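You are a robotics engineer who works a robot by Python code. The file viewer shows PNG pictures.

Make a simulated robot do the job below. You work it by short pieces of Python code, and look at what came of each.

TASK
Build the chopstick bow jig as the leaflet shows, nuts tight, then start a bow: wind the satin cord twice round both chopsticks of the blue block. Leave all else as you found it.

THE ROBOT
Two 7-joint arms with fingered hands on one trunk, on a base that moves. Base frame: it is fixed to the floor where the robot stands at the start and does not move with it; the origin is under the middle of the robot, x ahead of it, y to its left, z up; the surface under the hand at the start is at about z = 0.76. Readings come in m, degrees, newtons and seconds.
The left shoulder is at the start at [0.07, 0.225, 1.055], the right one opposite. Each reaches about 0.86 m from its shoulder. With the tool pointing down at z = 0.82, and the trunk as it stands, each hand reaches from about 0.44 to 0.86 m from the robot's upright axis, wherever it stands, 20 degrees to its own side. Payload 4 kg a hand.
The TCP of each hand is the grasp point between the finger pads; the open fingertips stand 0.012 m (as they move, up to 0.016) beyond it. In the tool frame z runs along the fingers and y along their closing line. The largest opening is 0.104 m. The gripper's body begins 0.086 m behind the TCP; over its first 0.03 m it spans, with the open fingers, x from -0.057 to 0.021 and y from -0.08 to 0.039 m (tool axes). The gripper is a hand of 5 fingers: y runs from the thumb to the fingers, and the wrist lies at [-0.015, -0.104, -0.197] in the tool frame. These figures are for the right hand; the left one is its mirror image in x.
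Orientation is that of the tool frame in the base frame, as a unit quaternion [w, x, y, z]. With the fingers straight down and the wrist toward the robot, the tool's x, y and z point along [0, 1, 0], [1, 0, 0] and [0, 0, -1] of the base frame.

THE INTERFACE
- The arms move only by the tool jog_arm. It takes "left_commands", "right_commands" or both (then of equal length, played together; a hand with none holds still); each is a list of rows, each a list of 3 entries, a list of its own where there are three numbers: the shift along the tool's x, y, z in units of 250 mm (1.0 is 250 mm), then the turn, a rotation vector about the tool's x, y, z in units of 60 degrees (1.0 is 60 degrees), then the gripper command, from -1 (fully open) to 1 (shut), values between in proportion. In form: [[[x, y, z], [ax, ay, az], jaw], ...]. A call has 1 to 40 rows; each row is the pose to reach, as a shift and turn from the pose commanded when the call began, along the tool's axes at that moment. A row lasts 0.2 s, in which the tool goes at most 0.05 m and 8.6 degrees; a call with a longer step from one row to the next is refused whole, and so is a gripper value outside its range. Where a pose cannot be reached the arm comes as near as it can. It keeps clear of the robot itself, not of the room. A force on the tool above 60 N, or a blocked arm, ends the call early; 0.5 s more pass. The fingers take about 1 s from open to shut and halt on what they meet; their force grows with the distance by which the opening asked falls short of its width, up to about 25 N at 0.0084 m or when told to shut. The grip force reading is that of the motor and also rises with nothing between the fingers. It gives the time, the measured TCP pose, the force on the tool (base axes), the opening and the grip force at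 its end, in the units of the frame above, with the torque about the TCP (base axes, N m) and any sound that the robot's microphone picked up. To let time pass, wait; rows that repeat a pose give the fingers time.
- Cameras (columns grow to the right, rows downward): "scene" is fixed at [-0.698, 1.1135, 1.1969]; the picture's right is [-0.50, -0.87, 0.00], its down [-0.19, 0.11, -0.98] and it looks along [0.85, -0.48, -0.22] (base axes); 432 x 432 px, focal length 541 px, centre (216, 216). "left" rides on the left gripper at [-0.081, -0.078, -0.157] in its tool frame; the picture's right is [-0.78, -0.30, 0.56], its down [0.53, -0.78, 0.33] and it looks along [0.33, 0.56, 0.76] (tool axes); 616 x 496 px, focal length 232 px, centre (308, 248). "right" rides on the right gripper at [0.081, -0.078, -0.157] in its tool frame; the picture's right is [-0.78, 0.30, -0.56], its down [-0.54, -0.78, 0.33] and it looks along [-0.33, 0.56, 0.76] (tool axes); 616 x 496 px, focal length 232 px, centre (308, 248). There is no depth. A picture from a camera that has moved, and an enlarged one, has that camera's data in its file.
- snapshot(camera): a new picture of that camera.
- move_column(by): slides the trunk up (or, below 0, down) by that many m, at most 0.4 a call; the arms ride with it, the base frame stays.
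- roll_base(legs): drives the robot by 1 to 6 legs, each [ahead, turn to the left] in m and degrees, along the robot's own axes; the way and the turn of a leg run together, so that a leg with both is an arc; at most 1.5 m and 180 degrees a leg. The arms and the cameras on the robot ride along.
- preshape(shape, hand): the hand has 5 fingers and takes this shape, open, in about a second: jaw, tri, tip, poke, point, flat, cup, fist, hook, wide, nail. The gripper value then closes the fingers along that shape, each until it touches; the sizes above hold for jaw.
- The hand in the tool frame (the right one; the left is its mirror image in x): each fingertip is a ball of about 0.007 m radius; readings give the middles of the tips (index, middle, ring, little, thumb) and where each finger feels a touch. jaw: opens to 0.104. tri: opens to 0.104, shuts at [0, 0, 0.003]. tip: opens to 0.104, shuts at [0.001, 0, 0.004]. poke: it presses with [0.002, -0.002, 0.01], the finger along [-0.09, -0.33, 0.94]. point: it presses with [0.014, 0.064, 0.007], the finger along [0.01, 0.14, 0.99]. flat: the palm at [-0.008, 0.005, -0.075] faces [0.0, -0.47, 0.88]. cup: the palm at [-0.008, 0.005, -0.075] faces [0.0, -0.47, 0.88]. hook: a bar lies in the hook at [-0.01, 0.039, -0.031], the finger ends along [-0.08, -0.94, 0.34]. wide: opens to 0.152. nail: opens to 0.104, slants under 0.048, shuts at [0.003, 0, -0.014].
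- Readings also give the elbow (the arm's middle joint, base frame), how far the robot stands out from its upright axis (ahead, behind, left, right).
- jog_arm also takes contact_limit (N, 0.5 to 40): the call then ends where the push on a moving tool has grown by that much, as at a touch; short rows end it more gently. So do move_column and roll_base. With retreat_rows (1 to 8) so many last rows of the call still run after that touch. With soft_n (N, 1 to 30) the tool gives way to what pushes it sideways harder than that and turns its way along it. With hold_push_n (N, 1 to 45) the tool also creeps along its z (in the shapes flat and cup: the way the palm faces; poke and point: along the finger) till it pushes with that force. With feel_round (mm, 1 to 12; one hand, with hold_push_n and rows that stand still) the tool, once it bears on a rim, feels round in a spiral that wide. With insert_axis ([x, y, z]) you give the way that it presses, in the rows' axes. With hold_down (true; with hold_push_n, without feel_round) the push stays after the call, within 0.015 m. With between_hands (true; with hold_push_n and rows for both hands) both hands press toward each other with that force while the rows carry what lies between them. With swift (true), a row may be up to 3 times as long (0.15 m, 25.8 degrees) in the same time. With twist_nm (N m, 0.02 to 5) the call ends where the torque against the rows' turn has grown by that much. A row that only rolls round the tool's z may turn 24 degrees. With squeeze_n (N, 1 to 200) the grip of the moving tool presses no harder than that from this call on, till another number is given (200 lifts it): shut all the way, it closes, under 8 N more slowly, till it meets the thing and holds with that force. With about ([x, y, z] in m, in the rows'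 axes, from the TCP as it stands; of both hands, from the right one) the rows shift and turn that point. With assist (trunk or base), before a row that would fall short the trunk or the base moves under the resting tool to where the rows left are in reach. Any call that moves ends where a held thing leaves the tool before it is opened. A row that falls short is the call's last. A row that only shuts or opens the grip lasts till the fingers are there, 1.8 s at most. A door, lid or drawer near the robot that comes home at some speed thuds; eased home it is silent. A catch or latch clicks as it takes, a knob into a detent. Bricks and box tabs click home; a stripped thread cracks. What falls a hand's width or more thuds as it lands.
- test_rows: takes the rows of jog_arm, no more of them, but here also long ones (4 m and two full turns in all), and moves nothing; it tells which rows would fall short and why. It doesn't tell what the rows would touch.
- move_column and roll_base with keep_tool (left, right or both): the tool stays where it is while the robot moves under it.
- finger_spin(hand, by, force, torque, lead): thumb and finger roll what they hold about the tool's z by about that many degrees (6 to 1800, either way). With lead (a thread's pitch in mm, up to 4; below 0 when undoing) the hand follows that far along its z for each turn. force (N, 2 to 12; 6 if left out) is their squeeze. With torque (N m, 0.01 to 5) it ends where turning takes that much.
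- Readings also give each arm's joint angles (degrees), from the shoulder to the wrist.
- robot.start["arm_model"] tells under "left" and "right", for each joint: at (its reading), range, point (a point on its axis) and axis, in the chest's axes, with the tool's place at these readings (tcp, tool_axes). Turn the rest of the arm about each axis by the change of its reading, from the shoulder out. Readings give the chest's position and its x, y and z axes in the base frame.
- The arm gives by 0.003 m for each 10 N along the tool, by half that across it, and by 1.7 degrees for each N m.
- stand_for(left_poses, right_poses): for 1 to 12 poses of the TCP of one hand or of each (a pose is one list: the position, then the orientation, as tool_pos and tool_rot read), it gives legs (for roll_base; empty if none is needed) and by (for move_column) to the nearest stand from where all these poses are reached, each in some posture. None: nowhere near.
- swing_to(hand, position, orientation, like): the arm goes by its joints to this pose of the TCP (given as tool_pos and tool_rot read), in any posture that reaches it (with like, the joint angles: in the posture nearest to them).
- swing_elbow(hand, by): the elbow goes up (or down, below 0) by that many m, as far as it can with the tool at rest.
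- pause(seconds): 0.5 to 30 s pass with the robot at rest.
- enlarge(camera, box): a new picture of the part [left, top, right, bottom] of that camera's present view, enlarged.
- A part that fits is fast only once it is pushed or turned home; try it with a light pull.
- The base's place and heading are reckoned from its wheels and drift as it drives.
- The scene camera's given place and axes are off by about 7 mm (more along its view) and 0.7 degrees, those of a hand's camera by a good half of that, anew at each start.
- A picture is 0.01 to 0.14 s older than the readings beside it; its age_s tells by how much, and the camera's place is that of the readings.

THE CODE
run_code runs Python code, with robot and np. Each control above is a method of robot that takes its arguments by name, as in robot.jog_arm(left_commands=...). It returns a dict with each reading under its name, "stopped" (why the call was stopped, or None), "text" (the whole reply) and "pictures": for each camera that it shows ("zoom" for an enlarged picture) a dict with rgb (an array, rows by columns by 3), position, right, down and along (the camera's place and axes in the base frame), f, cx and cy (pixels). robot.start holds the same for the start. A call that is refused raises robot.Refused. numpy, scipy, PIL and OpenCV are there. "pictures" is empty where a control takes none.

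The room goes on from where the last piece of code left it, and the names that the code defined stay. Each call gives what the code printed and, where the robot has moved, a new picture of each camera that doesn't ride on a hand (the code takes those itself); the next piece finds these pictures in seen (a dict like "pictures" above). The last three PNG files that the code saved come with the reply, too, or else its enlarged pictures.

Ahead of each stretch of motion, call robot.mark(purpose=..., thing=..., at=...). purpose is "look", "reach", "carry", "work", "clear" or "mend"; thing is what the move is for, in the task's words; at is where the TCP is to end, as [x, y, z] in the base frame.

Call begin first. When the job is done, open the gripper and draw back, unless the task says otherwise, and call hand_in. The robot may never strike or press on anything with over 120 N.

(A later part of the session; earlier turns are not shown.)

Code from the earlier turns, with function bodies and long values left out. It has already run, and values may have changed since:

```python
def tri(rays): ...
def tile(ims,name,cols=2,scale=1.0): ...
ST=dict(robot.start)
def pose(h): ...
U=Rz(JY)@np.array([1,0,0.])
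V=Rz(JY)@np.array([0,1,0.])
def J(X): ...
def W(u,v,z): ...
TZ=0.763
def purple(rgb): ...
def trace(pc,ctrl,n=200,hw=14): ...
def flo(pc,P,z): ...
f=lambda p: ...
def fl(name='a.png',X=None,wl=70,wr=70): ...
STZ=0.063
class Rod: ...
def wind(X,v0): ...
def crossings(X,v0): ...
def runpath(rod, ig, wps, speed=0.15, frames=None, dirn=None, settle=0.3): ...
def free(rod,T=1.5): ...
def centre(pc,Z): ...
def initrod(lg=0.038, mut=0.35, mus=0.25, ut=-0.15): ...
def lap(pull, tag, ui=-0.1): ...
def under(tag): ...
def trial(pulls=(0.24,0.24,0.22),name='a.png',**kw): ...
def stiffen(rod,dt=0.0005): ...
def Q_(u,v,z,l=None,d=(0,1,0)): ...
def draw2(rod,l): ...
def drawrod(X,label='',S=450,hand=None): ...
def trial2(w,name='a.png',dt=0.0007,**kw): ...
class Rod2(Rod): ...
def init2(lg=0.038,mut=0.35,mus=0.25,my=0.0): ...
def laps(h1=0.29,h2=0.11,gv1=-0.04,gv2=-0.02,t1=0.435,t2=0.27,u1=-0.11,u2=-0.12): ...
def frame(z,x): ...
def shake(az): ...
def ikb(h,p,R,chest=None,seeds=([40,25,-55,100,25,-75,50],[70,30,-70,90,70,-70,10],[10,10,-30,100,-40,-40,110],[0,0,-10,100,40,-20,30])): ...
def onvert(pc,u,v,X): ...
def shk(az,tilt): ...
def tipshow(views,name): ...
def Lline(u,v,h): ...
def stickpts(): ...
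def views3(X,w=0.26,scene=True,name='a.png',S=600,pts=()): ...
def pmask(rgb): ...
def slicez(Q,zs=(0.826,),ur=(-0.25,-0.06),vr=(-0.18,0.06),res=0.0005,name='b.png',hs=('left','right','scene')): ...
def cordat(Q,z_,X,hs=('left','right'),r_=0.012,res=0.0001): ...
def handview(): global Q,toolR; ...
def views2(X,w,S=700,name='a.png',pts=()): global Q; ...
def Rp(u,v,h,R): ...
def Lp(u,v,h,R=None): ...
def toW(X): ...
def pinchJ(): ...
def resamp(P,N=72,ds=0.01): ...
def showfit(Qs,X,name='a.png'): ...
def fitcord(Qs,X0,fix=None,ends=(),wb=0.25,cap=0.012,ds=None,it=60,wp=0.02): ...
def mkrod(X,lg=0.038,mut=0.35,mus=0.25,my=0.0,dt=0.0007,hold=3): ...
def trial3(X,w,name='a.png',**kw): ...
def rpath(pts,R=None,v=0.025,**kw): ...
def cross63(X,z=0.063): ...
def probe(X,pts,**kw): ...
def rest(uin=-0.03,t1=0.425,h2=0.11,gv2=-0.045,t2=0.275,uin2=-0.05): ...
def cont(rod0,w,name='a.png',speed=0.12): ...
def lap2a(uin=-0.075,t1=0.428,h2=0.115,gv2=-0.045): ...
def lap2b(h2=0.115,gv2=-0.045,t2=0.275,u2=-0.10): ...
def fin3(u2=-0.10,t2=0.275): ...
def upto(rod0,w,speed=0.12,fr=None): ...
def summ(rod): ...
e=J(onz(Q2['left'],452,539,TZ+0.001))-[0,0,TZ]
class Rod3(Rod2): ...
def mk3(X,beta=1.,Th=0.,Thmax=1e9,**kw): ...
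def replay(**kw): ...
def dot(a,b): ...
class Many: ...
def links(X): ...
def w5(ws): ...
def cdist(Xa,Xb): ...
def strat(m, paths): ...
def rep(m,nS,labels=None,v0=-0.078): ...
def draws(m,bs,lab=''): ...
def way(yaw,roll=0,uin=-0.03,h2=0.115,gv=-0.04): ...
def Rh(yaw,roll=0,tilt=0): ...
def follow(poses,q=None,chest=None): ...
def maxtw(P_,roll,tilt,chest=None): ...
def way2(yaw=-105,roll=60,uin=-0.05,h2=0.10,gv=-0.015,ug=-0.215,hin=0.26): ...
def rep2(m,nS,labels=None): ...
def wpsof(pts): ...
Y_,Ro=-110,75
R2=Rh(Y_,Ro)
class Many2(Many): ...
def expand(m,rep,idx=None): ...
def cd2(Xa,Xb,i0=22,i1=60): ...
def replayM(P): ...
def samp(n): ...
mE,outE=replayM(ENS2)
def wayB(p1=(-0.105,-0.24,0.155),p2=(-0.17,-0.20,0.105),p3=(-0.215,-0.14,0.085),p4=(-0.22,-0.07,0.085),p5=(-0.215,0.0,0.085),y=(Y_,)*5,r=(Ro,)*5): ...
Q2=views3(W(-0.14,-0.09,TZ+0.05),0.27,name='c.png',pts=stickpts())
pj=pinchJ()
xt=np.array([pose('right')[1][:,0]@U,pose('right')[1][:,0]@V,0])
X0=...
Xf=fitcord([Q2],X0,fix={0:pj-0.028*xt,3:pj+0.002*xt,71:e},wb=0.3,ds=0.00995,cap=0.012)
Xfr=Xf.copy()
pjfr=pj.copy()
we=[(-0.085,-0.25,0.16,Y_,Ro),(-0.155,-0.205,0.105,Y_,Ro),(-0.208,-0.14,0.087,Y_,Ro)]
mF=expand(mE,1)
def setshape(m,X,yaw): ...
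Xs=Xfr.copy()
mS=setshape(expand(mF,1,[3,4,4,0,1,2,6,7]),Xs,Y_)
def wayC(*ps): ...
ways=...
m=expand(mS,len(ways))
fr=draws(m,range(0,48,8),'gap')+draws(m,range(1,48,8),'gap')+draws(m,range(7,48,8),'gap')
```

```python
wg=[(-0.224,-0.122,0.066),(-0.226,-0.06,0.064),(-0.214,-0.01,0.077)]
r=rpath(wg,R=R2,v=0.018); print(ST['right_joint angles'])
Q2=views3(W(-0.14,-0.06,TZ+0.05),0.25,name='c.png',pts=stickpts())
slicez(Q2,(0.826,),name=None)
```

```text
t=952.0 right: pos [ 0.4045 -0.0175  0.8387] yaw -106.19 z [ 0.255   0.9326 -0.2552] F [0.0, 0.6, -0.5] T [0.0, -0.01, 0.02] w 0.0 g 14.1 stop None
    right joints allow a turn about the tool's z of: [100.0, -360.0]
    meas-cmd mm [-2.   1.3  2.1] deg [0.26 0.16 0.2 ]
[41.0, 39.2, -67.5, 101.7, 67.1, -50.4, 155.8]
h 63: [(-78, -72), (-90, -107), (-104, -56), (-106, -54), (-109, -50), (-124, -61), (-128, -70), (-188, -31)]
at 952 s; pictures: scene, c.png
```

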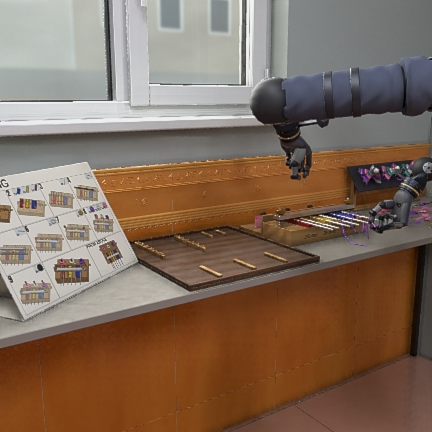

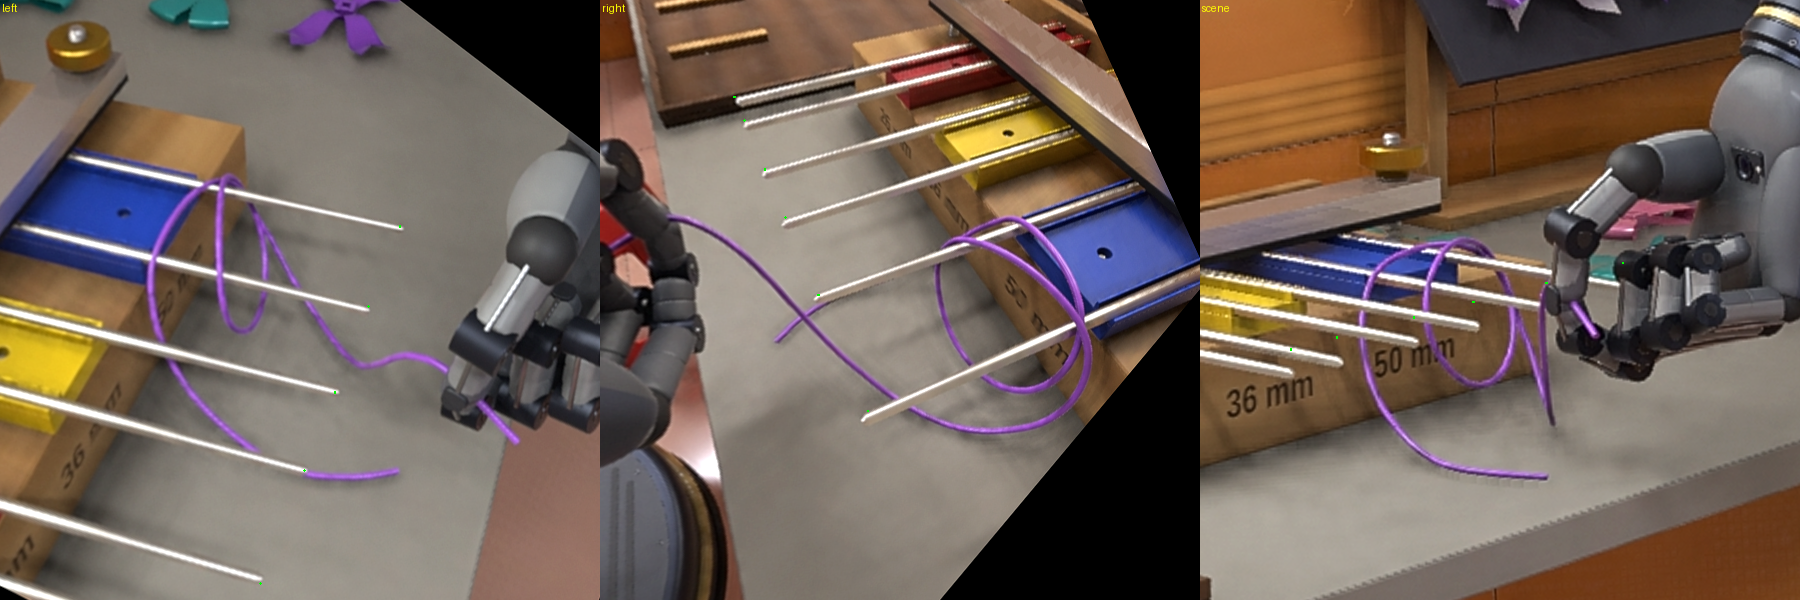

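```python
pj=pinchJ(); print(pj)
X0=resamp([pj-0.028*xt,pj,pj+0.02*xt+[0,-0.006,-0.006],(-0.182,-0.045,0.045),(-0.165,-0.07,0.015),(-0.14,-0.10,0.006),(-0.11,-0.12,0.025),(-0.095,-0.118,0.055),(-0.092,-0.10,0.072),(-0.10,-0.075,0.075),(-0.108,-0.053,0.067),(-0.113,-0.044,0.05),(-0.117,-0.053,0.03),(-0.115,-0.08,0.018),(-0.105,-0.107,0.035),(-0.093,-0.109,0.059),(-0.08,-0.078,0.072),(-0.079,-0.053,0.067),(-0.088,-0.031,0.04),(-0.113,-0.018,0.014),(-0.155,-0.01,0.001),e])
Xf=fitcord([Q2],X0,fix={0:pj-0.028*xt,3:pj+0.002*xt,71:e},wb=0.3,ds=0.00995,cap=0.008)
showfit([Q2],Xf); print(crossings(Xf,-0.053),'|',crossings(Xf,-0.078),'|',crossings(Xf,-0.103)); Xg2=Xf.copy(); pjg2=pj.copy()
mG=expand(mS,1); mG.run(wayC(*wg[:2],tuple(pj)),0.09)
for b in range(mG.B): print(round(cdist(mG.rod(b),Xg2),1),crossings(mG.rod(b),-0.053),'|',crossings(mG.rod(b),-0.078),'|',crossings(mG.rod(b),-0.103),np.round(cross63(mG.rod(b))[:2]*1000))
ways=[wayC((-0.20,-0.003,0.095),(-0.185,0.002,0.118),(-0.15,-0.01,0.155),(-0.13,-0.025,0.22)),
      wayC((-0.20,-0.008,0.095),(-0.185,-0.008,0.118),(-0.15,-0.015,0.155),(-0.13,-0.025,0.22)),
      wayC((-0.20,0.005,0.095),(-0.185,0.015,0.118),(-0.15,0.0,0.155),(-0.13,-0.025,0.22))]
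m=expand(mG,3); log=[]; st=m.step
def step(*a,**k):
    st(*a,**k)
    if m.cnt%100==0: log.append([cross63(m.rod(b))[:2] for b in range(m.B)])
m.step=step; m.run(strat(m,ways),0.09); del m.step; log=np.array(log)
print(np.array([log[np.argmax(log[:,b,0]>-0.171),b,1]*1000 for b in range(m.B)]).round().reshape(3,-1)); rep2(m,3)
```

```text
[-0.2158 -0.0085  0.079 ]
len 0.691
ds 9.97803891008212 cost 475.7310664131312
x-171/25 T-107/66 b-115/29 T-78/63 | b-151/10 T-99/75 b-115/17 T-82/71 | b-130/3 T-91/68 b-108/22 T-89/66
5.9 x-173/31 T-94/67 b-106/23 T-79/66 | b-155/8 T-87/76 b-107/12 T-82/73 | b-121/7 T-84/67 b-103/20 T-87/66 [-188.  -28.]
4.1 x-177/30 T-108/68 b-115/24 T-80/67 | b-160/6 T-99/75 b-112/13 T-80/74 | b-133/2 T-94/67 b-104/23 T-85/67 [-189.  -28.]
5.0 x-180/34 T-108/67 b-115/24 T-80/67 | b-165/9 T-100/75 b-112/13 T-80/74 | b-138/1 T-95/67 b-104/24 T-85/67 [-189.  -30.]
5.3 b-168/26 T-100/67 b-110/22 T-80/66 | b-147/7 T-90/76 b-109/11 T-81/73 | b-113/11 T-85/68 b-104/19 T-87/66 [-188.  -26.]
8.3 x-178/24 T-103/67 b-104/17 T-80/66 | b-163/4 T-102/74 b-100/7 T-79/74 | b-139/3 T-102/67 b-94/18 T-83/67 [-190.  -26.]
4.5 x-176/26 T-106/67 b-112/21 T-80/67 | b-160/5 T-100/74 b-110/11 T-82/73 | b-128/4 T-96/67 b-103/20 T-87/66 [-190.  -26.]
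8.2 x-172/37 T-89/67 b-103/14 T-79/66 | b-153/15 T-82/75 b-104/6 T-79/73 | b-123/13 T-82/67 b-101/18 T-85/66 [-186.  -30.]
5.3 b-166/29 T-101/67 b-114/24 T-79/66 | b-145/9 T-89/76 b-113/12 T-81/73 | b-113/12 T-83/68 b-107/19 T-87/66 [-186.  -27.]
[[-33. -34. -36. -28. -29. -29. -36. -30.]
 [-37. -39. -41. -31. -35. -34. -39. -34.]
 [-26. -26. -28. -23. -22. -22. -30. -25.]]
way 0 
    w -2.38 -2.27 y 0.46 Th  535 Tm 0.6  [-115, -49] b-112/49 T-80/76 b-91/14 T-78/74
    w -2.38 -2.27 y 0.46 Th  353 Tm 0.9  [-123, -49] b-116/52 T-86/75 b-106/15 T-80/74
    w -2.38 -2.27 y 0.46 Th  428 Tm 0.9  [-127, -49] b-120/52 T-89/74 b-107/15 T-80/74
    w -2.38 -2.27 y 0.47 Th  355 Tm 0.7  [-114, -49] b-108/51 T-79/76 b-96/13 T-81/73
    w -2.38 -2.27 y 0.47 Th  360 Tm 0.6  [-123, -48] b-120/51 T-86/74 b-93/13 T-79/74
    w -2.38 -2.27 y 0.47 Th  279 Tm 0.6  [-118, -49] b-112/50 T-84/75 b-100/14 T-82/73
    w -2.38 -2.27 y 0.46 Th  323 Tm 0.8  [-114, -49] b-109/52 T-74/76 b-90/14 T-74/74
    w -2.38 -2.27 y 0.47 Th  324 Tm 1.0  [-115, -49] b-110/51 T-79/76 b-98/14 T-80/74
way 1 
    w -2.38 -2.27 y 0.46 Th  534 Tm 0.5  [-118, -48] b-114/48 T-79/77 b-89/15 T-77/74
    w -2.38 -2.27 y 0.46 Th  353 Tm 0.9  [-123, -49] b-116/52 T-86/75 b-106/15 T-80/74
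    w -2.38 -2.27 y 0.46 Th  429 Tm 0.9  [-126, -49] b-119/52 T-89/74 b-107/15 T-80/74
    w -2.38 -2.27 y 0.47 Th  355 Tm 0.7  [-114, -49] b-108/51 T-79/76 b-96/13 T-81/73
    w -2.38 -2.27 y 0.47 Th  360 Tm 0.5  [-122, -48] b-118/52 T-85/74 b-93/13 T-79/74
    w -2.38 -2.27 y 0.47 Th  279 Tm 0.6  [-118, -49] b-112/50 T-84/75 b-100/14 T-82/73
    w -2.38 -2.27 y 0.46 Th  323 Tm 0.8  [-114, -49] b-109/52 T-74/76 b-90/14 T-74/74
    w -2.38 -2.27 y 0.47 Th  324 Tm 1.0  [-115, -49] b-110/51 T-79/76 b-97/13 T-80/74
way 2 
    w -2.38 -2.27 y 0.46 Th  533 Tm 0.5  [-118, -48] b-114/48 T-80/77 b-90/15 T-78/74
    w -2.38 -2.27 y 0.46 Th  351 Tm 0.9  [-124, -49] b-117/52 T-87/75 b-107/15 T-80/74
    w -2.38 -2.27 y 0.46 Th  427 Tm 0.9  [-128, -49] b-121/52 T-90/74 b-108/15 T-80/74
    w -2.38 -2.27 y 0.47 Th  355 Tm 0.7  [-114, -49] b-109/51 T-79/76 b-96/14 T-81/73
    w -2.38 -2.27 y 0.47 Th  357 Tm 0.6  [-124, -48] b-121/52 T-87/74 b-94/13 T-79/74
    w -2.38 -2.27 y 0.47 Th  277 Tm 0.6  [-119, -49] b-113/51 T-84/75 b-100/14 T-82/73
    w -2.38 -2.27 y 0.46 Th  323 Tm 0.8  [-114, -49] b-109/52 T-74/76 b-90/14 T-74/74
    w -2.38 -2.27 y 0.47 Th  322 Tm 1.0  [-116, -49] b-110/51 T-79/76 b-98/14 T-81/74
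at 952 s; pictures: a.png
```

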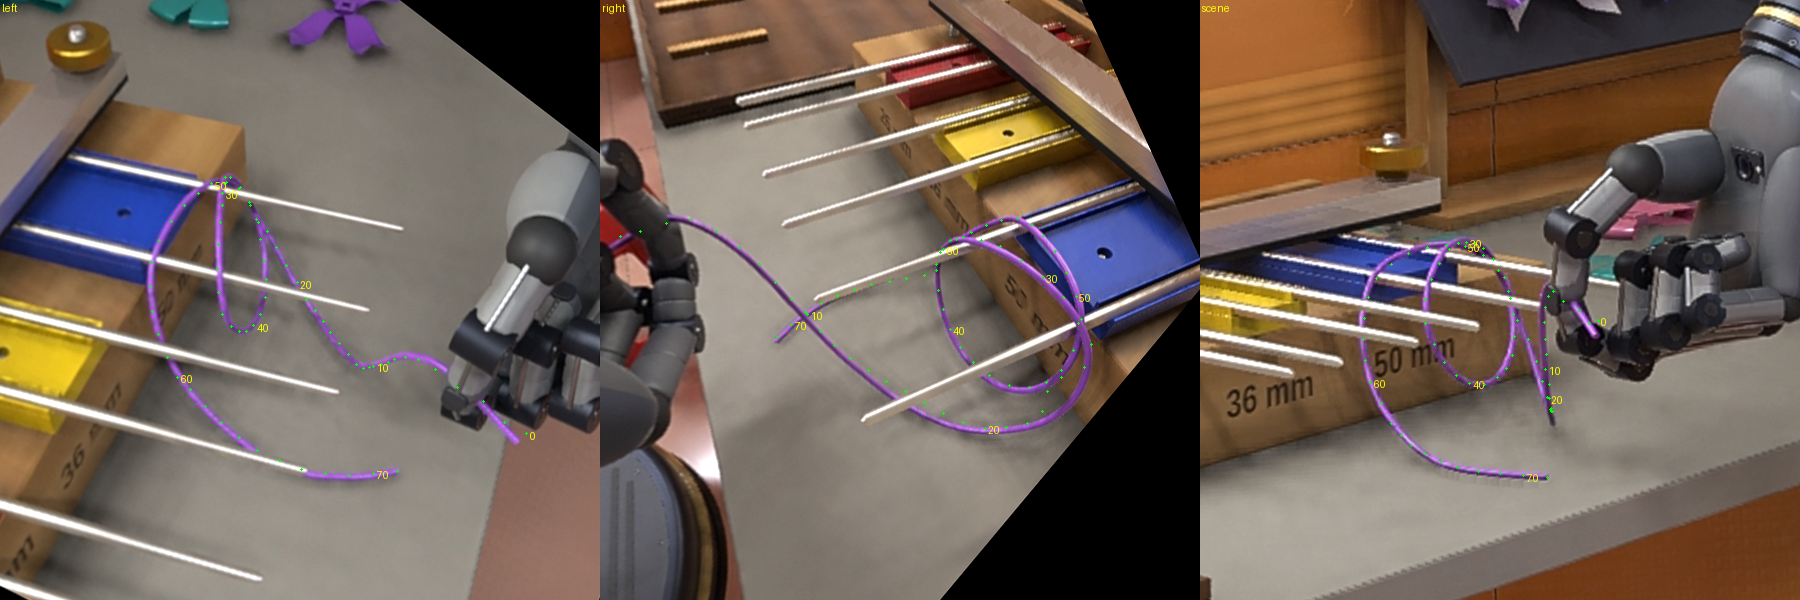

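```python
wh=[(-0.202,0.004,0.097),(-0.185,0.013,0.12),(-0.15,0.0,0.157),(-0.132,-0.022,0.205)]
r=rpath(wh,R=R2,v=0.018); print(ST['right_joint angles'])
Q2=views3(W(-0.125,-0.06,TZ+0.075),0.25,name='c.png',pts=stickpts())
slicez(Q2,(0.826,),name=None)
```

```text
t=954.6 right: pos [ 0.4894 -0.0251  0.9664] yaw -105.92 z [ 0.2566  0.9323 -0.255 ] F [0.4, 0.4, -0.5] T [-0.05, 0.0, 0.01] w 0.0 g 14.2 stop None
    right joints allow a turn about the tool's z of: [90.0, -360.0]
    meas-cmd mm [ 0.2 -0.7  1.8] deg [0.25 0.07 0.13]
[57.7, 35.7, -62.0, 94.5, 81.2, -64.3, 153.3]
h 63: [(-82, -48), (-84, -76), (-92, -60), (-88, -68), (-92, -105), (-92, -96), (-95, -52), (-99, -43), (-109, -72), (-111, -91), (-122, -78), (-125, -67), (-128, -42), (-129, 15), (-128, -32), (-128, -33)]
at 955 s; pictures: scene, c.png
```

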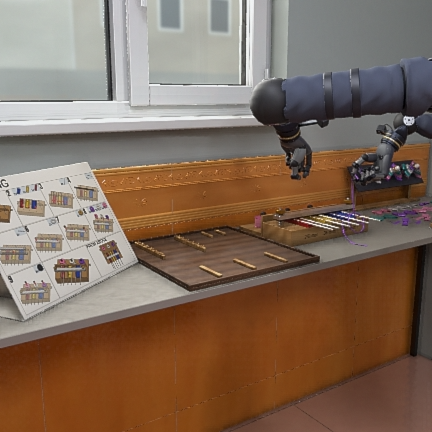

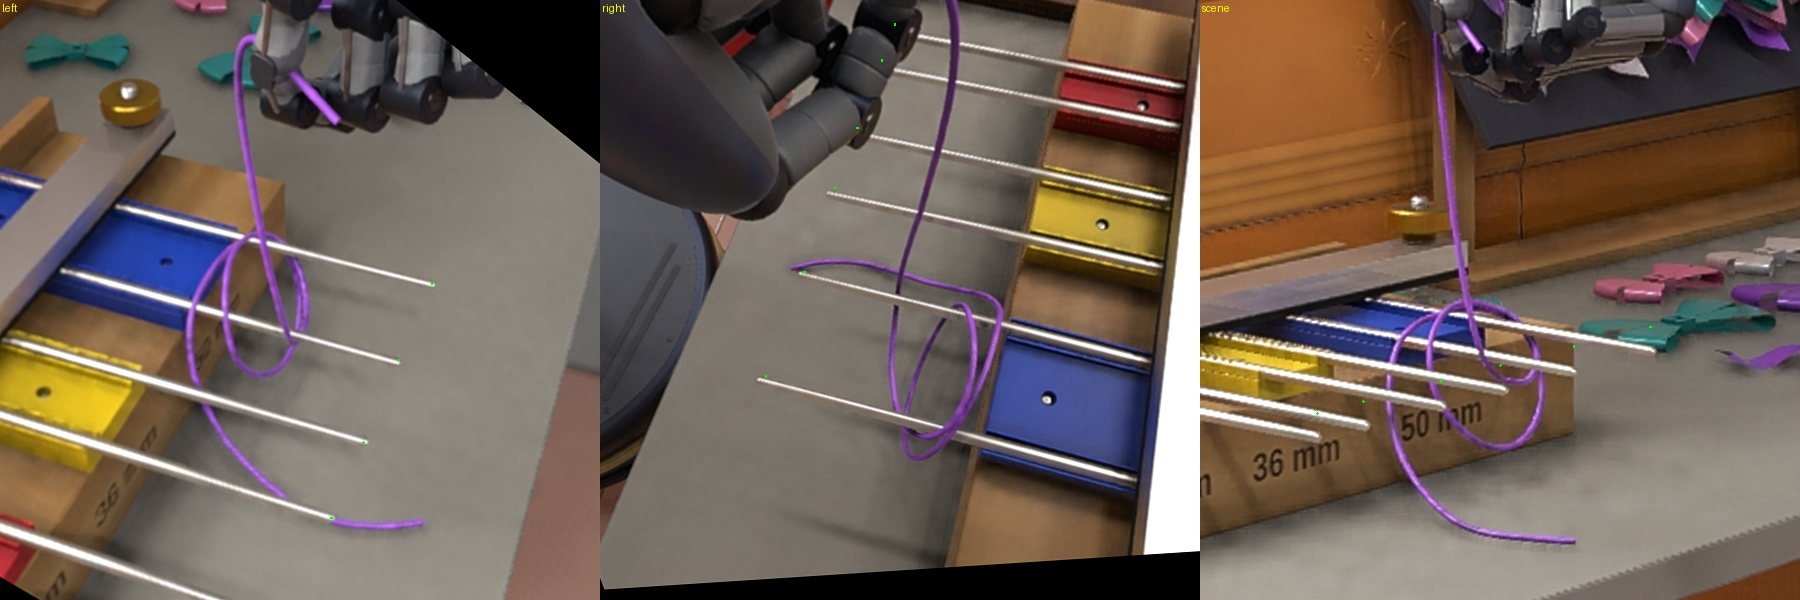

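```python
pj=pinchJ(); print(pj)
X0=resamp([pj-0.028*xt,pj,pj+0.018*xt+[0,-0.004,-0.018],(-0.118,-0.034,0.13),(-0.128,-0.045,0.068),(-0.128,-0.06,0.05),(-0.12,-0.085,0.046),(-0.108,-0.107,0.058),(-0.096,-0.10,0.073),(-0.09,-0.075,0.078),(-0.095,-0.053,0.068),(-0.10,-0.042,0.05),(-0.108,-0.05,0.026),(-0.112,-0.078,0.014),(-0.105,-0.11,0.032),(-0.095,-0.112,0.059),(-0.082,-0.078,0.072),(-0.079,-0.053,0.067),(-0.088,-0.031,0.04),(-0.113,-0.018,0.014),(-0.155,-0.01,0.001),e])
Xf=fitcord([Q2],X0,fix={0:pj-0.028*xt,3:pj+0.002*xt,71:e},wb=0.25,ds=0.00995,cap=0.006)
showfit([Q2],Xf); print(crossings(Xf,-0.053),'|',crossings(Xf,-0.078),'|',crossings(Xf,-0.103)); Xt2=Xf.copy(); pjt2=pj.copy()
mH=expand(mG,1); mH.run(wayC(*wh[:3],tuple(pj)),0.09)
for b in range(mH.B): print(round(cdist(mH.rod(b),Xt2),1),crossings(mH.rod(b),-0.053),'|',crossings(mH.rod(b),-0.078),'|',crossings(mH.rod(b),-0.103),np.round(cross63(mH.rod(b))[:2]*1000))
ways=[wayC((-0.135,-0.035,0.235),(u_,-0.04,h_)) for u_,h_ in ((-0.135,0.25),(-0.135,0.265),(-0.135,0.28),(-0.16,0.265),(-0.16,0.28),(-0.135,0.30))]
mT=expand(mH,6); mT.run(strat(mT,ways),0.05)
for b in range(mT.B): X=mT.rod(b); print(b//8,'T %.1f'%mT.Tmax[b],crossings(X,-0.078),'| A',crossings(X,-0.053)[11:],np.round(X[-1]*1000))
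```

```text
[-0.1318 -0.0227  0.2067]
len 0.711
ds 9.96058938840814 cost 181.94084989301876
b-126/55 T-94/67 b-108/29 T-81/67 | b-122/47 T-88/75 b-112/18 T-84/72 | b-107/52 T-90/66 b-108/26 T-91/66
7.7 b-123/57 T-84/67 b-93/24 T-78/67 | b-118/44 T-83/76 b-94/13 T-79/74 | b-104/51 T-89/69 b-93/22 T-82/66 [-124.  -49.]
4.4 b-128/58 T-101/68 b-112/24 T-80/66 | b-124/48 T-92/75 b-110/13 T-80/74 | b-110/54 T-95/67 b-103/23 T-85/67 [-129.  -49.]
5.7 b-133/58 T-104/67 b-113/23 T-80/67 | b-128/49 T-96/74 b-111/13 T-80/74 | b-114/55 T-99/67 b-104/24 T-85/67 [-134.  -49.]
7.3 b-118/58 T-85/67 b-96/21 T-80/66 | b-113/48 T-81/76 b-98/11 T-81/73 | b-101/54 T-87/69 b-97/21 T-86/66 [-120.  -49.]
7.6 b-130/58 T-97/67 b-100/18 T-80/66 | b-128/50 T-95/74 b-98/7 T-79/74 | b-117/56 T-102/68 b-93/19 T-83/67 [-130.  -48.]
4.8 b-123/58 T-93/67 b-102/23 T-80/67 | b-118/45 T-89/76 b-103/12 T-82/73 | b-106/53 T-94/68 b-100/21 T-87/66 [-125.  -49.]
10.6 b-117/59 T-79/67 b-88/18 T-76/66 | b-113/51 T-77/75 b-90/8 T-75/74 | b-102/57 T-86/68 b-90/19 T-80/67 [-118.  -49.]
6.2 b-119/58 T-85/68 b-99/22 T-80/66 | b-114/48 T-80/77 b-102/12 T-81/73 | b-100/55 T-86/69 b-101/22 T-86/67 [-120.  -49.]
0 T 1.0 b-108/51 T-78/77 b-90/24 T-77/75 | A 79/68 b-87/37 T-77/67 [-197.  -19.    1.]
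0 T 2.0 b-106/55 T-83/74 b-102/24 T-78/73 | A 89/67 b-100/34 T-80/66 [-199.  -19.    1.]
0 T 1.8 b-110/55 T-84/72 b-104/25 T-78/74 | A 91/66 b-102/34 T-79/66 [-199.  -20.    1.]
0 T 1.2 b-105/50 T-79/78 b-94/25 T-80/74 | A 82/68 b-90/37 T-80/67 [-199.  -17.    1.]
0 T 0.6 b-111/51 T-80/75 b-89/24 T-78/74 | A 82/67 b-87/35 T-80/66 [-198.  -17.    1.]
0 T 1.5 b-107/50 T-81/78 b-96/24 T-81/74 | A 84/68 b-92/39 T-80/67 [-199.  -17.    1.]
0 T 1.0 b-102/51 T-70/75 b-85/24 T-67/75 | A 72/67 b-81/35 T-69/67 [-185.  -22.    1.]
0 T 2.0 b-105/50 T-79/78 b-96/25 T-79/74 | A 82/68 b-91/37 T-79/67 [-198.  -16.    1.]
1 T 1.1 b-105/53 T-78/76 b-89/29 T-76/75 | A 79/67 b-85/41 T-76/67 [-196.  -19.    1.]
1 T 2.5 b-102/53 T-79/76 b-100/31 T-76/73 | A 86/67 b-96/42 T-79/66 [-199.  -19.    1.]
1 T 2.2 b-104/54 T-80/75 b-102/32 T-76/73 | A 88/67 b-98/43 T-78/66 [-199.  -19.    1.]
1 T 1.6 b-102/53 T-80/77 b-94/29 T-79/74 | A 82/67 b-89/42 T-80/67 [-199.  -17.    1.]
1 T 0.7 b-107/53 T-80/74 b-89/29 T-77/74 | A 82/67 b-86/40 T-79/67 [-198.  -16.    1.]
1 T 1.8 b-103/53 T-81/77 b-96/29 T-80/74 | A 84/67 b-92/42 T-80/67 [-199.  -16.    1.]
1 T 1.1 b-98/51 T-66/76 b-85/30 T-63/74 | A 70/68 b-80/43 T-65/67 [-179.  -24.    1.]
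1 T 2.5 b-101/53 T-79/77 b-95/29 T-78/74 | A 82/67 b-90/41 T-79/67 [-198.  -16.    1.]
2 T 1.5 b-104/52 T-77/77 b-88/37 T-73/77 | A 79/68 b-84/49 T-72/67 [-188.  -21.    1.]
2 T 2.8 b-99/55 T-80/75 b-99/36 T-75/73 | A 87/67 b-95/46 T-78/66 [-199.  -18.    1.]
2 T 2.5 b-100/55 T-80/74 b-101/37 T-75/73 | A 88/67 b-97/46 T-78/66 [-198.  -19.    1.]
2 T 2.1 b-100/54 T-80/76 b-94/34 T-77/75 | A 83/67 b-90/45 T-79/67 [-199.  -16.    1.]
2 T 1.1 b-104/54 T-79/72 b-90/34 T-76/74 | A 81/67 b-86/44 T-79/67 [-198.  -16.    1.]
2 T 2.3 b-101/54 T-82/77 b-96/34 T-79/74 | A 86/68 b-92/46 T-79/67 [-199.  -16.    1.]
2 T 1.2 b-94/52 T-65/76 b-85/35 T-62/74 | A 71/68 b-80/46 T-65/67 [-178.  -24.    1.]
2 T 3.2 b-99/54 T-79/77 b-96/34 T-76/75 | A 83/67 b-91/45 T-78/67 [-197.  -16.    1.]
3 T 1.1 b-109/51 T-78/77 b-88/32 T-76/76 | A 79/68 b-84/45 T-76/67 [-194.  -19.    1.]
3 T 2.5 b-102/55 T-80/75 b-99/31 T-76/73 | A 86/67 b-96/42 T-79/66 [-199.  -18.    1.]
3 T 2.2 b-104/55 T-81/74 b-102/32 T-76/73 | A 88/67 b-98/43 T-78/66 [-199.  -19.    1.]
3 T 1.7 b-102/54 T-80/76 b-94/30 T-79/74 | A 82/67 b-90/41 T-79/67 [-199.  -17.    1.]
3 T 0.8 b-109/54 T-80/72 b-89/30 T-78/74 | A 82/67 b-86/40 T-79/67 [-198.  -16.    1.]
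3 T 1.8 b-104/54 T-81/76 b-96/29 T-80/74 | A 85/67 b-92/42 T-80/67 [-199.  -16.    1.]
3 T 1.1 b-99/52 T-66/76 b-85/31 T-63/74 | A 71/67 b-80/42 T-65/66 [-179.  -24.    1.]
3 T 2.5 b-101/54 T-79/77 b-96/30 T-78/74 | A 82/67 b-91/41 T-79/67 [-198.  -16.    1.]
4 T 1.4 b-106/53 T-79/76 b-88/37 T-74/77 | A 80/68 b-85/49 T-73/67 [-189.  -21.    1.]
4 T 3.1 b-99/56 T-80/73 b-99/36 T-75/73 | A 87/67 b-96/46 T-78/66 [-199.  -18.    1.]
4 T 3.0 b-101/55 T-81/72 b-100/37 T-75/73 | A 88/66 b-97/46 T-78/66 [-198.  -19.    1.]
4 T 2.3 b-101/52 T-79/77 b-93/38 T-76/75 | A 83/68 b-89/50 T-79/67 [-199.  -16.    1.]
4 T 1.2 b-106/53 T-78/74 b-91/39 T-75/75 | A 82/67 b-87/48 T-77/67 [-195.  -17.    1.]
4 T 2.4 b-102/52 T-82/77 b-96/38 T-78/74 | A 86/69 b-92/50 T-79/67 [-199.  -16.    1.]
4 T 1.2 b-95/54 T-66/74 b-84/36 T-62/74 | A 71/67 b-80/46 T-65/67 [-178.  -24.    1.]
4 T 3.5 b-99/55 T-79/76 b-96/35 T-76/75 | A 83/67 b-91/45 T-78/67 [-197.  -16.    1.]
5 T 1.9 b-99/55 T-78/75 b-88/41 T-69/78 | A 81/67 b-85/52 T-68/67 [-180.  -23.    1.]
5 T 3.1 T-134/130 T-75/76 b-99/40 T-74/73 | A -83/70 b-94/51 T-78/67 [-198.  -18.    1.]
5 T 3.1 T-133/144 T-75/75 b-101/41 T-73/73 | A -83/69 b-95/52 T-77/66 [-198.  -19.    1.]
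5 T 2.6 b-96/55 T-79/76 b-91/42 T-74/77 | A 83/68 b-88/52 T-78/67 [-196.  -17.    1.]
5 T 1.3 b-99/54 T-77/72 b-92/44 T-68/75 | A 82/67 b-88/51 T-70/67 [-184.  -20.    1.]
5 T 2.7 b-97/55 T-82/76 b-93/42 T-77/76 | A 86/68 b-90/53 T-79/67 [-197.  -16.    1.]
5 T 1.7 b-90/52 T-65/75 b-84/44 T-56/75 | A 1/68 b-79/53 T-61/67 [-170.  -27.    1.]
5 T 3.1 T-120/138 T-75/77 b-95/32 T-76/74 | A -79/69 b-89/43 T-77/67 [-196.  -17.    1.]
at 955 s; pictures: a.png
```

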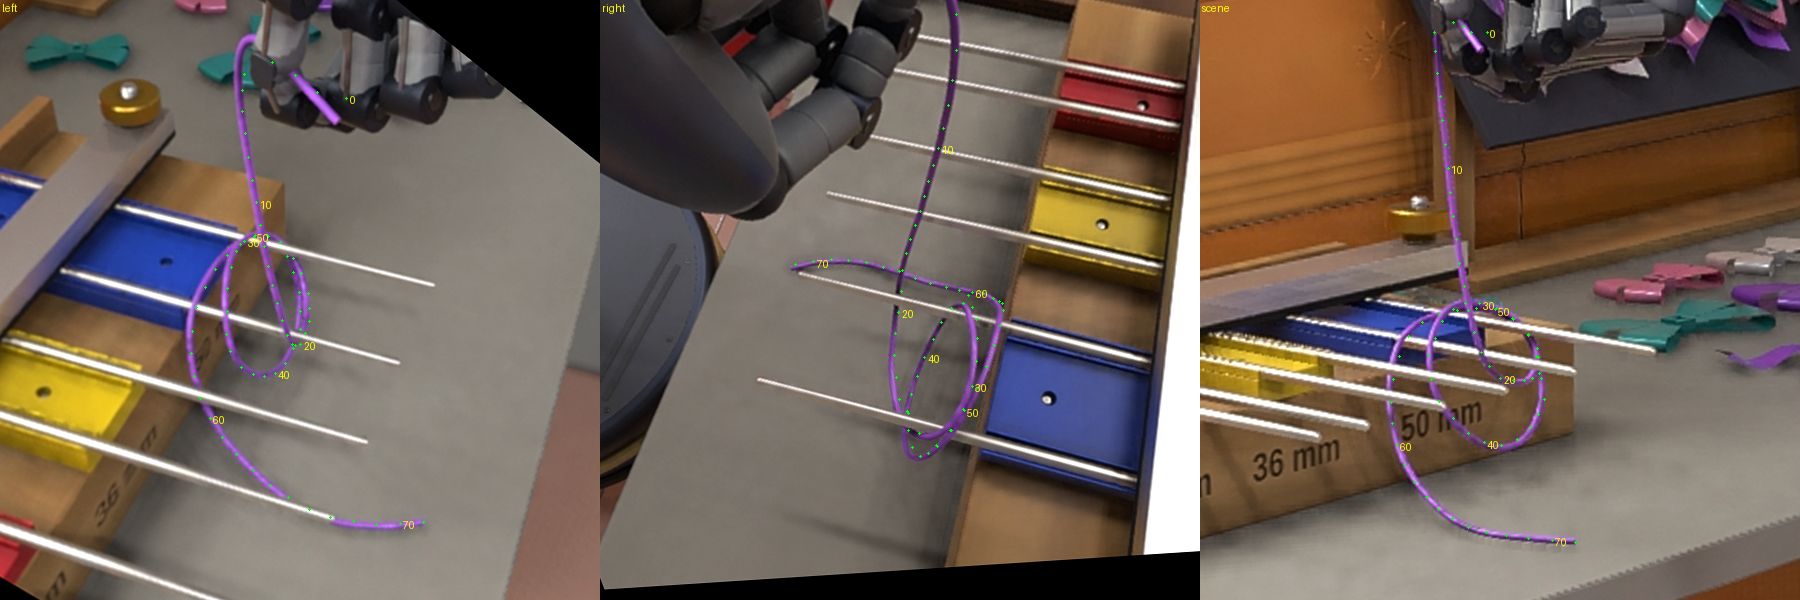

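```python
def span_w(X,v0,ua=-0.171,ub=-0.05,R=1.):
    a=np.unwrap(np.arctan2(X[:,2]-STZ,X[:,1]-v0)); ok=(X[:,0]>ua)&(X[:,0]<ub)&(np.hypot(X[:,2]-STZ,X[:,1]+0.078)<R); return -(np.diff(a)*(ok[1:]&ok[:-1])).sum()/2/np.pi
def rep3(m,nS):
    nE=m.B//nS
    for b in range(m.B):
        X=m.rod(b); print(b//nE,'w %.2f %.2f %.2f sp %.2f %.2f Th %3.0f Tm %.1f'%(-wind(X,-0.053),-wind(X,-0.078),-wind(X,-0.103),span_w(X,-0.053),span_w(X,-0.103),np.degrees(m.Th[b]),m.Tmax[b]),crossings(X,-0.078),'end',np.round(X[0]*1000).astype(int).tolist())
good=[1,2,5,0]
mA=expand(mT,1,[8+g for g in good])   # tightened to 0.265
ends=[wayC((-0.11,-0.12,0.25),(-0.09,-0.20,0.18),(-0.09,-0.235,0.075)),
      wayC((-0.10,-0.12,0.25),(-0.06,-0.20,0.18),(-0.06,-0.23,0.085)),
      wayC((-0.12,-0.12,0.25),(-0.12,-0.20,0.18),(-0.125,-0.235,0.07)),
      wayC((-0.09,-0.09,0.25),(-0.03,-0.14,0.19),(0.0,-0.16,0.145)),
      wayC((-0.09,-0.06,0.25),(-0.01,-0.08,0.19),(0.035,-0.085,0.135)),
      wayC((-0.09,-0.05,0.25),(-0.01,-0.05,0.19),(0.035,-0.05,0.135))]
m=expand(mA,6); m.run(strat(m,ends),0.08); rep3(m,6); fr=draws(m,range(0,24,4),'held')
m2=expand(m,2); m2.relax=np.r_[[0.4]*24,[100.]*24]; m2.free(2.5); rep3(m2,12); fr+=draws(m2,range(0,48,4),'free'); tile(fr,'a.png',6)
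```

```text
0 w 2.66 2.62 2.59 sp 2.66 2.59 Th 376 Tm 0.9 T-115/68 b-98/54 T-80/75 b-99/31 T-76/73 end [-118, -225, 72]
0 w 2.66 2.62 2.59 sp 2.66 2.59 Th 444 Tm 1.0 T-118/68 b-100/54 T-81/75 b-101/32 T-76/73 end [-118, -225, 72]
0 w 2.66 2.61 2.59 sp 2.65 2.58 Th 384 Tm 0.8 T-104/73 b-102/49 T-82/77 b-95/29 T-80/74 end [-118, -225, 73]
0 w 2.66 2.62 2.59 sp 2.66 2.58 Th 660 Tm 0.7 T-98/73 b-104/45 T-79/78 b-88/32 T-76/76 end [-118, -224, 75]
1 w 2.65 2.61 2.57 sp 2.66 2.58 Th 393 Tm 1.2 T-108/70 b-98/53 T-80/75 b-99/31 T-76/73 end [-88, -220, 82]
1 w 2.65 2.61 2.57 sp 2.66 2.58 Th 442 Tm 1.3 T-111/69 b-99/55 T-81/74 b-101/32 T-76/73 end [-88, -220, 82]
1 w 2.65 2.60 2.57 sp 2.65 2.58 Th 412 Tm 1.0 T-92/74 b-102/50 T-82/77 b-95/29 T-80/74 end [-88, -220, 83]
1 w 2.65 2.61 2.57 sp 2.66 2.58 Th 678 Tm 0.7 T-84/78 b-104/50 T-78/78 b-89/32 T-76/76 end [-88, -219, 85]
2 w 2.66 2.62 2.59 sp 2.66 2.59 Th 386 Tm 0.8 T-121/69 b-99/52 T-80/76 b-99/31 T-76/73 end [-153, -225, 67]
2 w 2.67 2.62 2.60 sp 2.66 2.59 Th 452 Tm 0.9 T-124/69 b-101/53 T-80/75 b-101/32 T-76/73 end [-153, -225, 67]
2 w 2.66 2.62 2.59 sp 2.66 2.59 Th 337 Tm 0.8 T-116/71 b-101/50 T-82/77 b-95/29 T-80/74 end [-153, -225, 68]
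2 w 2.66 2.62 2.59 sp 2.66 2.59 Th 596 Tm 0.7 T-115/72 b-102/49 T-78/79 b-88/31 T-76/75 end [-153, -224, 70]
3 w 2.56 2.50 2.44 sp 2.58 2.24 Th 473 Tm 0.5 T-58/80 b-105/47 T-79/76 b-100/31 T-76/73 end [-28, -150, 142]
3 w 2.56 2.50 2.44 sp 2.59 2.30 Th 525 Tm 0.6 T-67/82 b-108/49 T-80/75 b-102/32 T-76/73 end [-28, -150, 142]
3 w 2.55 2.49 2.43 sp 2.57 2.23 Th 399 Tm 0.5 T-55/82 b-105/45 T-81/77 b-95/29 T-80/74 end [-28, -150, 144]
3 w 2.56 2.49 2.43 sp 2.55 2.20 Th 659 Tm 0.6 T-48/82 b-103/45 T-78/77 b-89/28 T-76/75 end [-28, -149, 144]
4 w 2.47 2.37 2.29 sp 2.48 2.13 Th 427 Tm 0.5 T15/133 T-10/81 b-109/44 T-79/76 b-98/30 T-76/74 end [7, -75, 132]
4 w 2.47 2.37 2.29 sp 2.50 2.14 Th 499 Tm 0.6 T15/133 T-15/80 b-111/46 T-80/76 b-101/31 T-76/73 end [7, -75, 132]
4 w 2.46 2.37 2.29 sp 2.37 2.13 Th 377 Tm 0.5 T16/134 T9/86 b-106/40 T-82/78 b-94/28 T-80/74 end [7, -74, 134]
4 w 2.47 2.37 2.29 sp 2.27 2.11 Th 620 Tm 0.5 T16/134 T14/88 b-102/37 T-78/78 b-86/28 T-71/75 end [7, -74, 134]
5 w 2.39 2.30 2.23 sp 2.29 2.12 Th 418 Tm 0.5 b-108/39 T-80/76 b-98/30 T-76/74 end [7, -40, 132]
5 w 2.39 2.30 2.23 sp 2.33 2.12 Th 488 Tm 0.5 b-111/42 T-81/76 b-100/31 T-76/73 end [7, -40, 132]
5 w 2.38 2.29 2.23 sp 2.20 2.11 Th 363 Tm 0.5 b-104/35 T-82/78 b-94/28 T-80/74 end [7, -39, 134]
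5 w 2.40 2.30 2.24 sp 2.20 2.11 Th 609 Tm 0.5 b-102/34 T-78/78 b-87/28 T-71/75 end [7, -39, 134]
0 w 2.73 2.69 2.68 sp 2.72 2.68 Th   1 Tm 0.0 T-141/74 b-102/44 T-81/77 b-98/31 T-77/74 end [-87, -220, 1]
0 w 2.73 2.70 2.68 sp 2.73 2.68 Th   1 Tm 0.1 T-144/72 b-105/44 T-82/76 b-100/32 T-76/74 end [-77, -226, -5]
0 w 2.68 2.64 2.62 sp 2.68 2.63 Th   1 Tm 0.0 T-152/72 b-110/26 T-83/78 b-94/28 T-80/74 end [-50, -162, 55]
0 w 2.72 2.69 2.67 sp 2.72 2.67 Th   1 Tm 0.0 T-102/75 b-108/33 T-79/79 b-88/32 T-76/76 end [-84, -232, 1]
1 w 2.73 2.70 2.69 sp 2.73 2.69 Th   1 Tm 0.0 T-137/75 b-104/39 T-81/77 b-98/31 T-77/74 end [-57, -202, 1]
1 w 2.73 2.70 2.69 sp 2.73 2.69 Th   1 Tm 0.0 T-143/73 b-105/41 T-82/77 b-100/31 T-76/74 end [-60, -201, 1]
1 w 2.72 2.69 2.67 sp 2.72 2.67 Th   1 Tm 0.0 T-82/78 b-110/38 T-83/76 b-94/28 T-80/74 end [-56, -231, 1]
1 w 2.72 2.69 2.67 sp 2.72 2.67 Th   1 Tm 0.0 T-72/76 b-108/37 T-80/76 b-89/30 T-76/76 end [-59, -237, 1]
2 w 2.73 2.70 2.69 sp 2.73 2.69 Th   1 Tm 0.0 T-156/75 b-113/39 T-80/77 b-98/30 T-77/74 end [-91, -202, 1]
2 w 2.73 2.69 2.68 sp 2.72 2.68 Th   1 Tm 0.0 T-156/73 b-110/43 T-81/76 b-101/32 T-76/74 end [-100, -218, 1]
2 w 2.72 2.68 2.67 sp 2.71 2.67 Th   1 Tm 0.0 T-144/73 b-107/43 T-82/78 b-94/28 T-80/74 end [-125, -235, 1]
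2 w 2.72 2.69 2.67 sp 2.72 2.67 Th   1 Tm 0.0 T-152/74 b-109/43 T-77/77 b-88/28 T-76/75 end [-137, -230, 1]
3 w 2.68 2.65 2.62 sp 2.55 2.13 Th   1 Tm 0.1 T-40/73 b-110/36 T-81/78 b-97/30 T-77/74 end [36, -191, 51]
3 w 2.67 2.63 2.60 sp 2.56 2.15 Th   1 Tm 0.1 T-46/76 b-108/25 T-83/78 b-100/30 T-76/73 end [39, -178, 62]
3 w 2.67 2.63 2.61 sp 2.56 2.12 Th   1 Tm 0.0 T-39/71 b-107/31 T-83/79 b-93/28 T-81/74 end [34, -187, 59]
3 w 2.66 2.62 2.59 sp 2.44 2.11 Th   1 Tm 0.1 T-32/72 b-112/27 T-80/77 b-88/27 T-77/75 end [28, -175, 69]
4 w 2.82 1.87 1.94 sp 2.18 2.10 Th   1 Tm 0.1 b87/29 b-105/34 T-81/78 b-97/29 T-77/74 end [92, -79, 24]
4 w 1.98 2.00 2.01 sp 2.15 2.10 Th   1 Tm 0.1 b-106/27 T-83/78 b-98/30 T-77/74 end [79, -35, 20]
4 w 2.84 1.89 1.95 sp 2.20 2.11 Th   1 Tm 0.1 b-105/31 T-83/79 b-93/28 T-81/75 end [85, -73, 22]
4 w 2.81 1.88 1.96 sp 2.18 2.10 Th   1 Tm 0.0 b79/38 b-105/24 T-79/77 b-87/27 T-70/75 end [84, -79, 35]
5 w 1.98 2.00 2.01 sp 2.14 2.09 Th   1 Tm 0.1 b-104/26 T-82/78 b-97/30 T-78/74 end [80, -36, 19]
5 w 1.98 2.00 2.01 sp 2.19 2.10 Th   1 Tm 0.1 b-104/25 T-83/78 b-99/30 T-77/74 end [79, -35, 19]
5 w 1.98 2.00 2.01 sp 2.17 2.10 Th   1 Tm 0.1 b-104/25 T-84/79 b-93/28 T-81/75 end [80, -36, 21]
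5 w 1.99 2.01 2.02 sp 2.17 2.10 Th   1 Tm 0.1 b-103/24 T-80/77 b-88/27 T-71/75 end [79, -33, 20]
6 w 2.73 2.70 2.68 sp 2.72 2.68 Th 367 Tm 0.0 T-142/72 b-103/46 T-79/76 b-99/31 T-76/74 end [-77, -229, -5]
6 w 2.73 2.70 2.69 sp 2.73 2.68 Th 433 Tm 0.0 T-155/71 b-109/48 T-79/76 b-101/32 T-76/73 end [-90, -207, 1]
6 w 2.73 2.70 2.69 sp 2.73 2.69 Th 375 Tm 0.0 T-147/73 b-109/42 T-81/78 b-95/28 T-80/74 end [-66, -193, 1]
6 w 2.74 2.72 2.71 sp 2.74 2.71 Th 643 Tm 0.0 T-151/75 b-111/39 T-78/78 b-88/31 T-75/76 end [-61, -181, 1]
7 w 2.73 2.70 2.69 sp 2.73 2.69 Th 383 Tm 0.0 T-144/73 b-104/44 T-80/77 b-99/31 T-76/74 end [-56, -198, 1]
7 w 2.73 2.71 2.69 sp 2.73 2.69 Th 431 Tm 0.0 T-147/72 b-106/46 T-80/76 b-101/32 T-76/73 end [-57, -196, 1]
7 w 2.72 2.69 2.67 sp 2.72 2.67 Th 402 Tm 0.0 T-106/75 b-105/38 T-83/78 b-94/28 T-80/74 end [-52, -230, 2]
7 w 2.73 2.69 2.67 sp 2.72 2.67 Th 662 Tm 0.0 T-81/78 b-111/36 T-81/76 b-90/31 T-75/75 end [-53, -231, 1]
8 w 2.69 2.65 2.64 sp 2.69 2.64 Th 376 Tm 0.1 T-166/72 b-114/46 T-78/77 b-99/31 T-76/74 end [-70, -155, 51]
8 w 2.74 2.71 2.70 sp 2.73 2.70 Th 441 Tm 0.0 T-166/72 b-114/48 T-79/76 b-101/32 T-76/73 end [-89, -190, 1]
8 w 2.72 2.69 2.67 sp 2.71 2.67 Th 328 Tm 0.0 T-150/72 b-109/46 T-81/78 b-95/29 T-80/74 end [-121, -232, 1]
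8 w 2.73 2.70 2.68 sp 2.72 2.68 Th 582 Tm 0.0 T-163/73 b-113/46 T-76/77 b-87/28 T-75/75 end [-111, -213, 1]
9 w 2.66 2.62 2.59 sp 2.57 2.14 Th 461 Tm 0.1 T-46/74 b-115/34 T-82/77 b-98/30 T-76/74 end [14, -205, 71]
9 w 2.67 2.62 2.59 sp 2.58 2.16 Th 512 Tm 0.1 T-45/76 b-113/25 T-85/77 b-99/30 T-76/73 end [34, -177, 66]
9 w 2.69 2.65 2.63 sp 2.57 2.15 Th 389 Tm 0.0 T-47/75 b-110/34 T-83/78 b-94/28 T-80/74 end [31, -185, 45]
9 w 2.68 2.64 2.61 sp 2.56 2.12 Th 643 Tm 0.1 T-35/72 b-115/30 T-81/77 b-89/27 T-76/75 end [31, -175, 59]
10 w 1.92 1.97 1.99 sp 2.21 2.11 Th 417 Tm 0.0 b-108/32 T-81/78 b-97/30 T-77/74 end [88, -52, 23]
10 w 1.98 2.01 2.02 sp 2.17 2.10 Th 486 Tm 0.0 b-109/24 T-83/77 b-99/30 T-77/74 end [76, -39, 28]
10 w 2.84 1.90 1.96 sp 2.20 2.11 Th 367 Tm 0.1 b-106/30 T-83/78 b-94/28 T-80/74 end [87, -71, 26]
10 w 2.82 1.90 1.97 sp 2.18 2.10 Th 604 Tm 0.0 b-107/25 T-80/77 b-87/27 T-70/75 end [82, -75, 33]
11 w 1.98 2.00 2.01 sp 2.19 2.11 Th 407 Tm 0.1 b-106/27 T-81/77 b-97/30 T-77/74 end [79, -35, 20]
11 w 1.98 2.00 2.01 sp 2.20 2.11 Th 476 Tm 0.1 b-107/27 T-83/77 b-99/30 T-77/74 end [80, -35, 21]
11 w 1.96 1.99 2.01 sp 2.16 2.10 Th 354 Tm 0.0 b-105/24 T-84/78 b-94/28 T-80/74 end [78, -43, 25]
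11 w 2.00 2.02 2.02 sp 2.16 2.10 Th 594 Tm 0.0 b-106/24 T-82/76 b-88/26 T-70/75 end [77, -35, 26]
at 955 s; pictures: a.png
```

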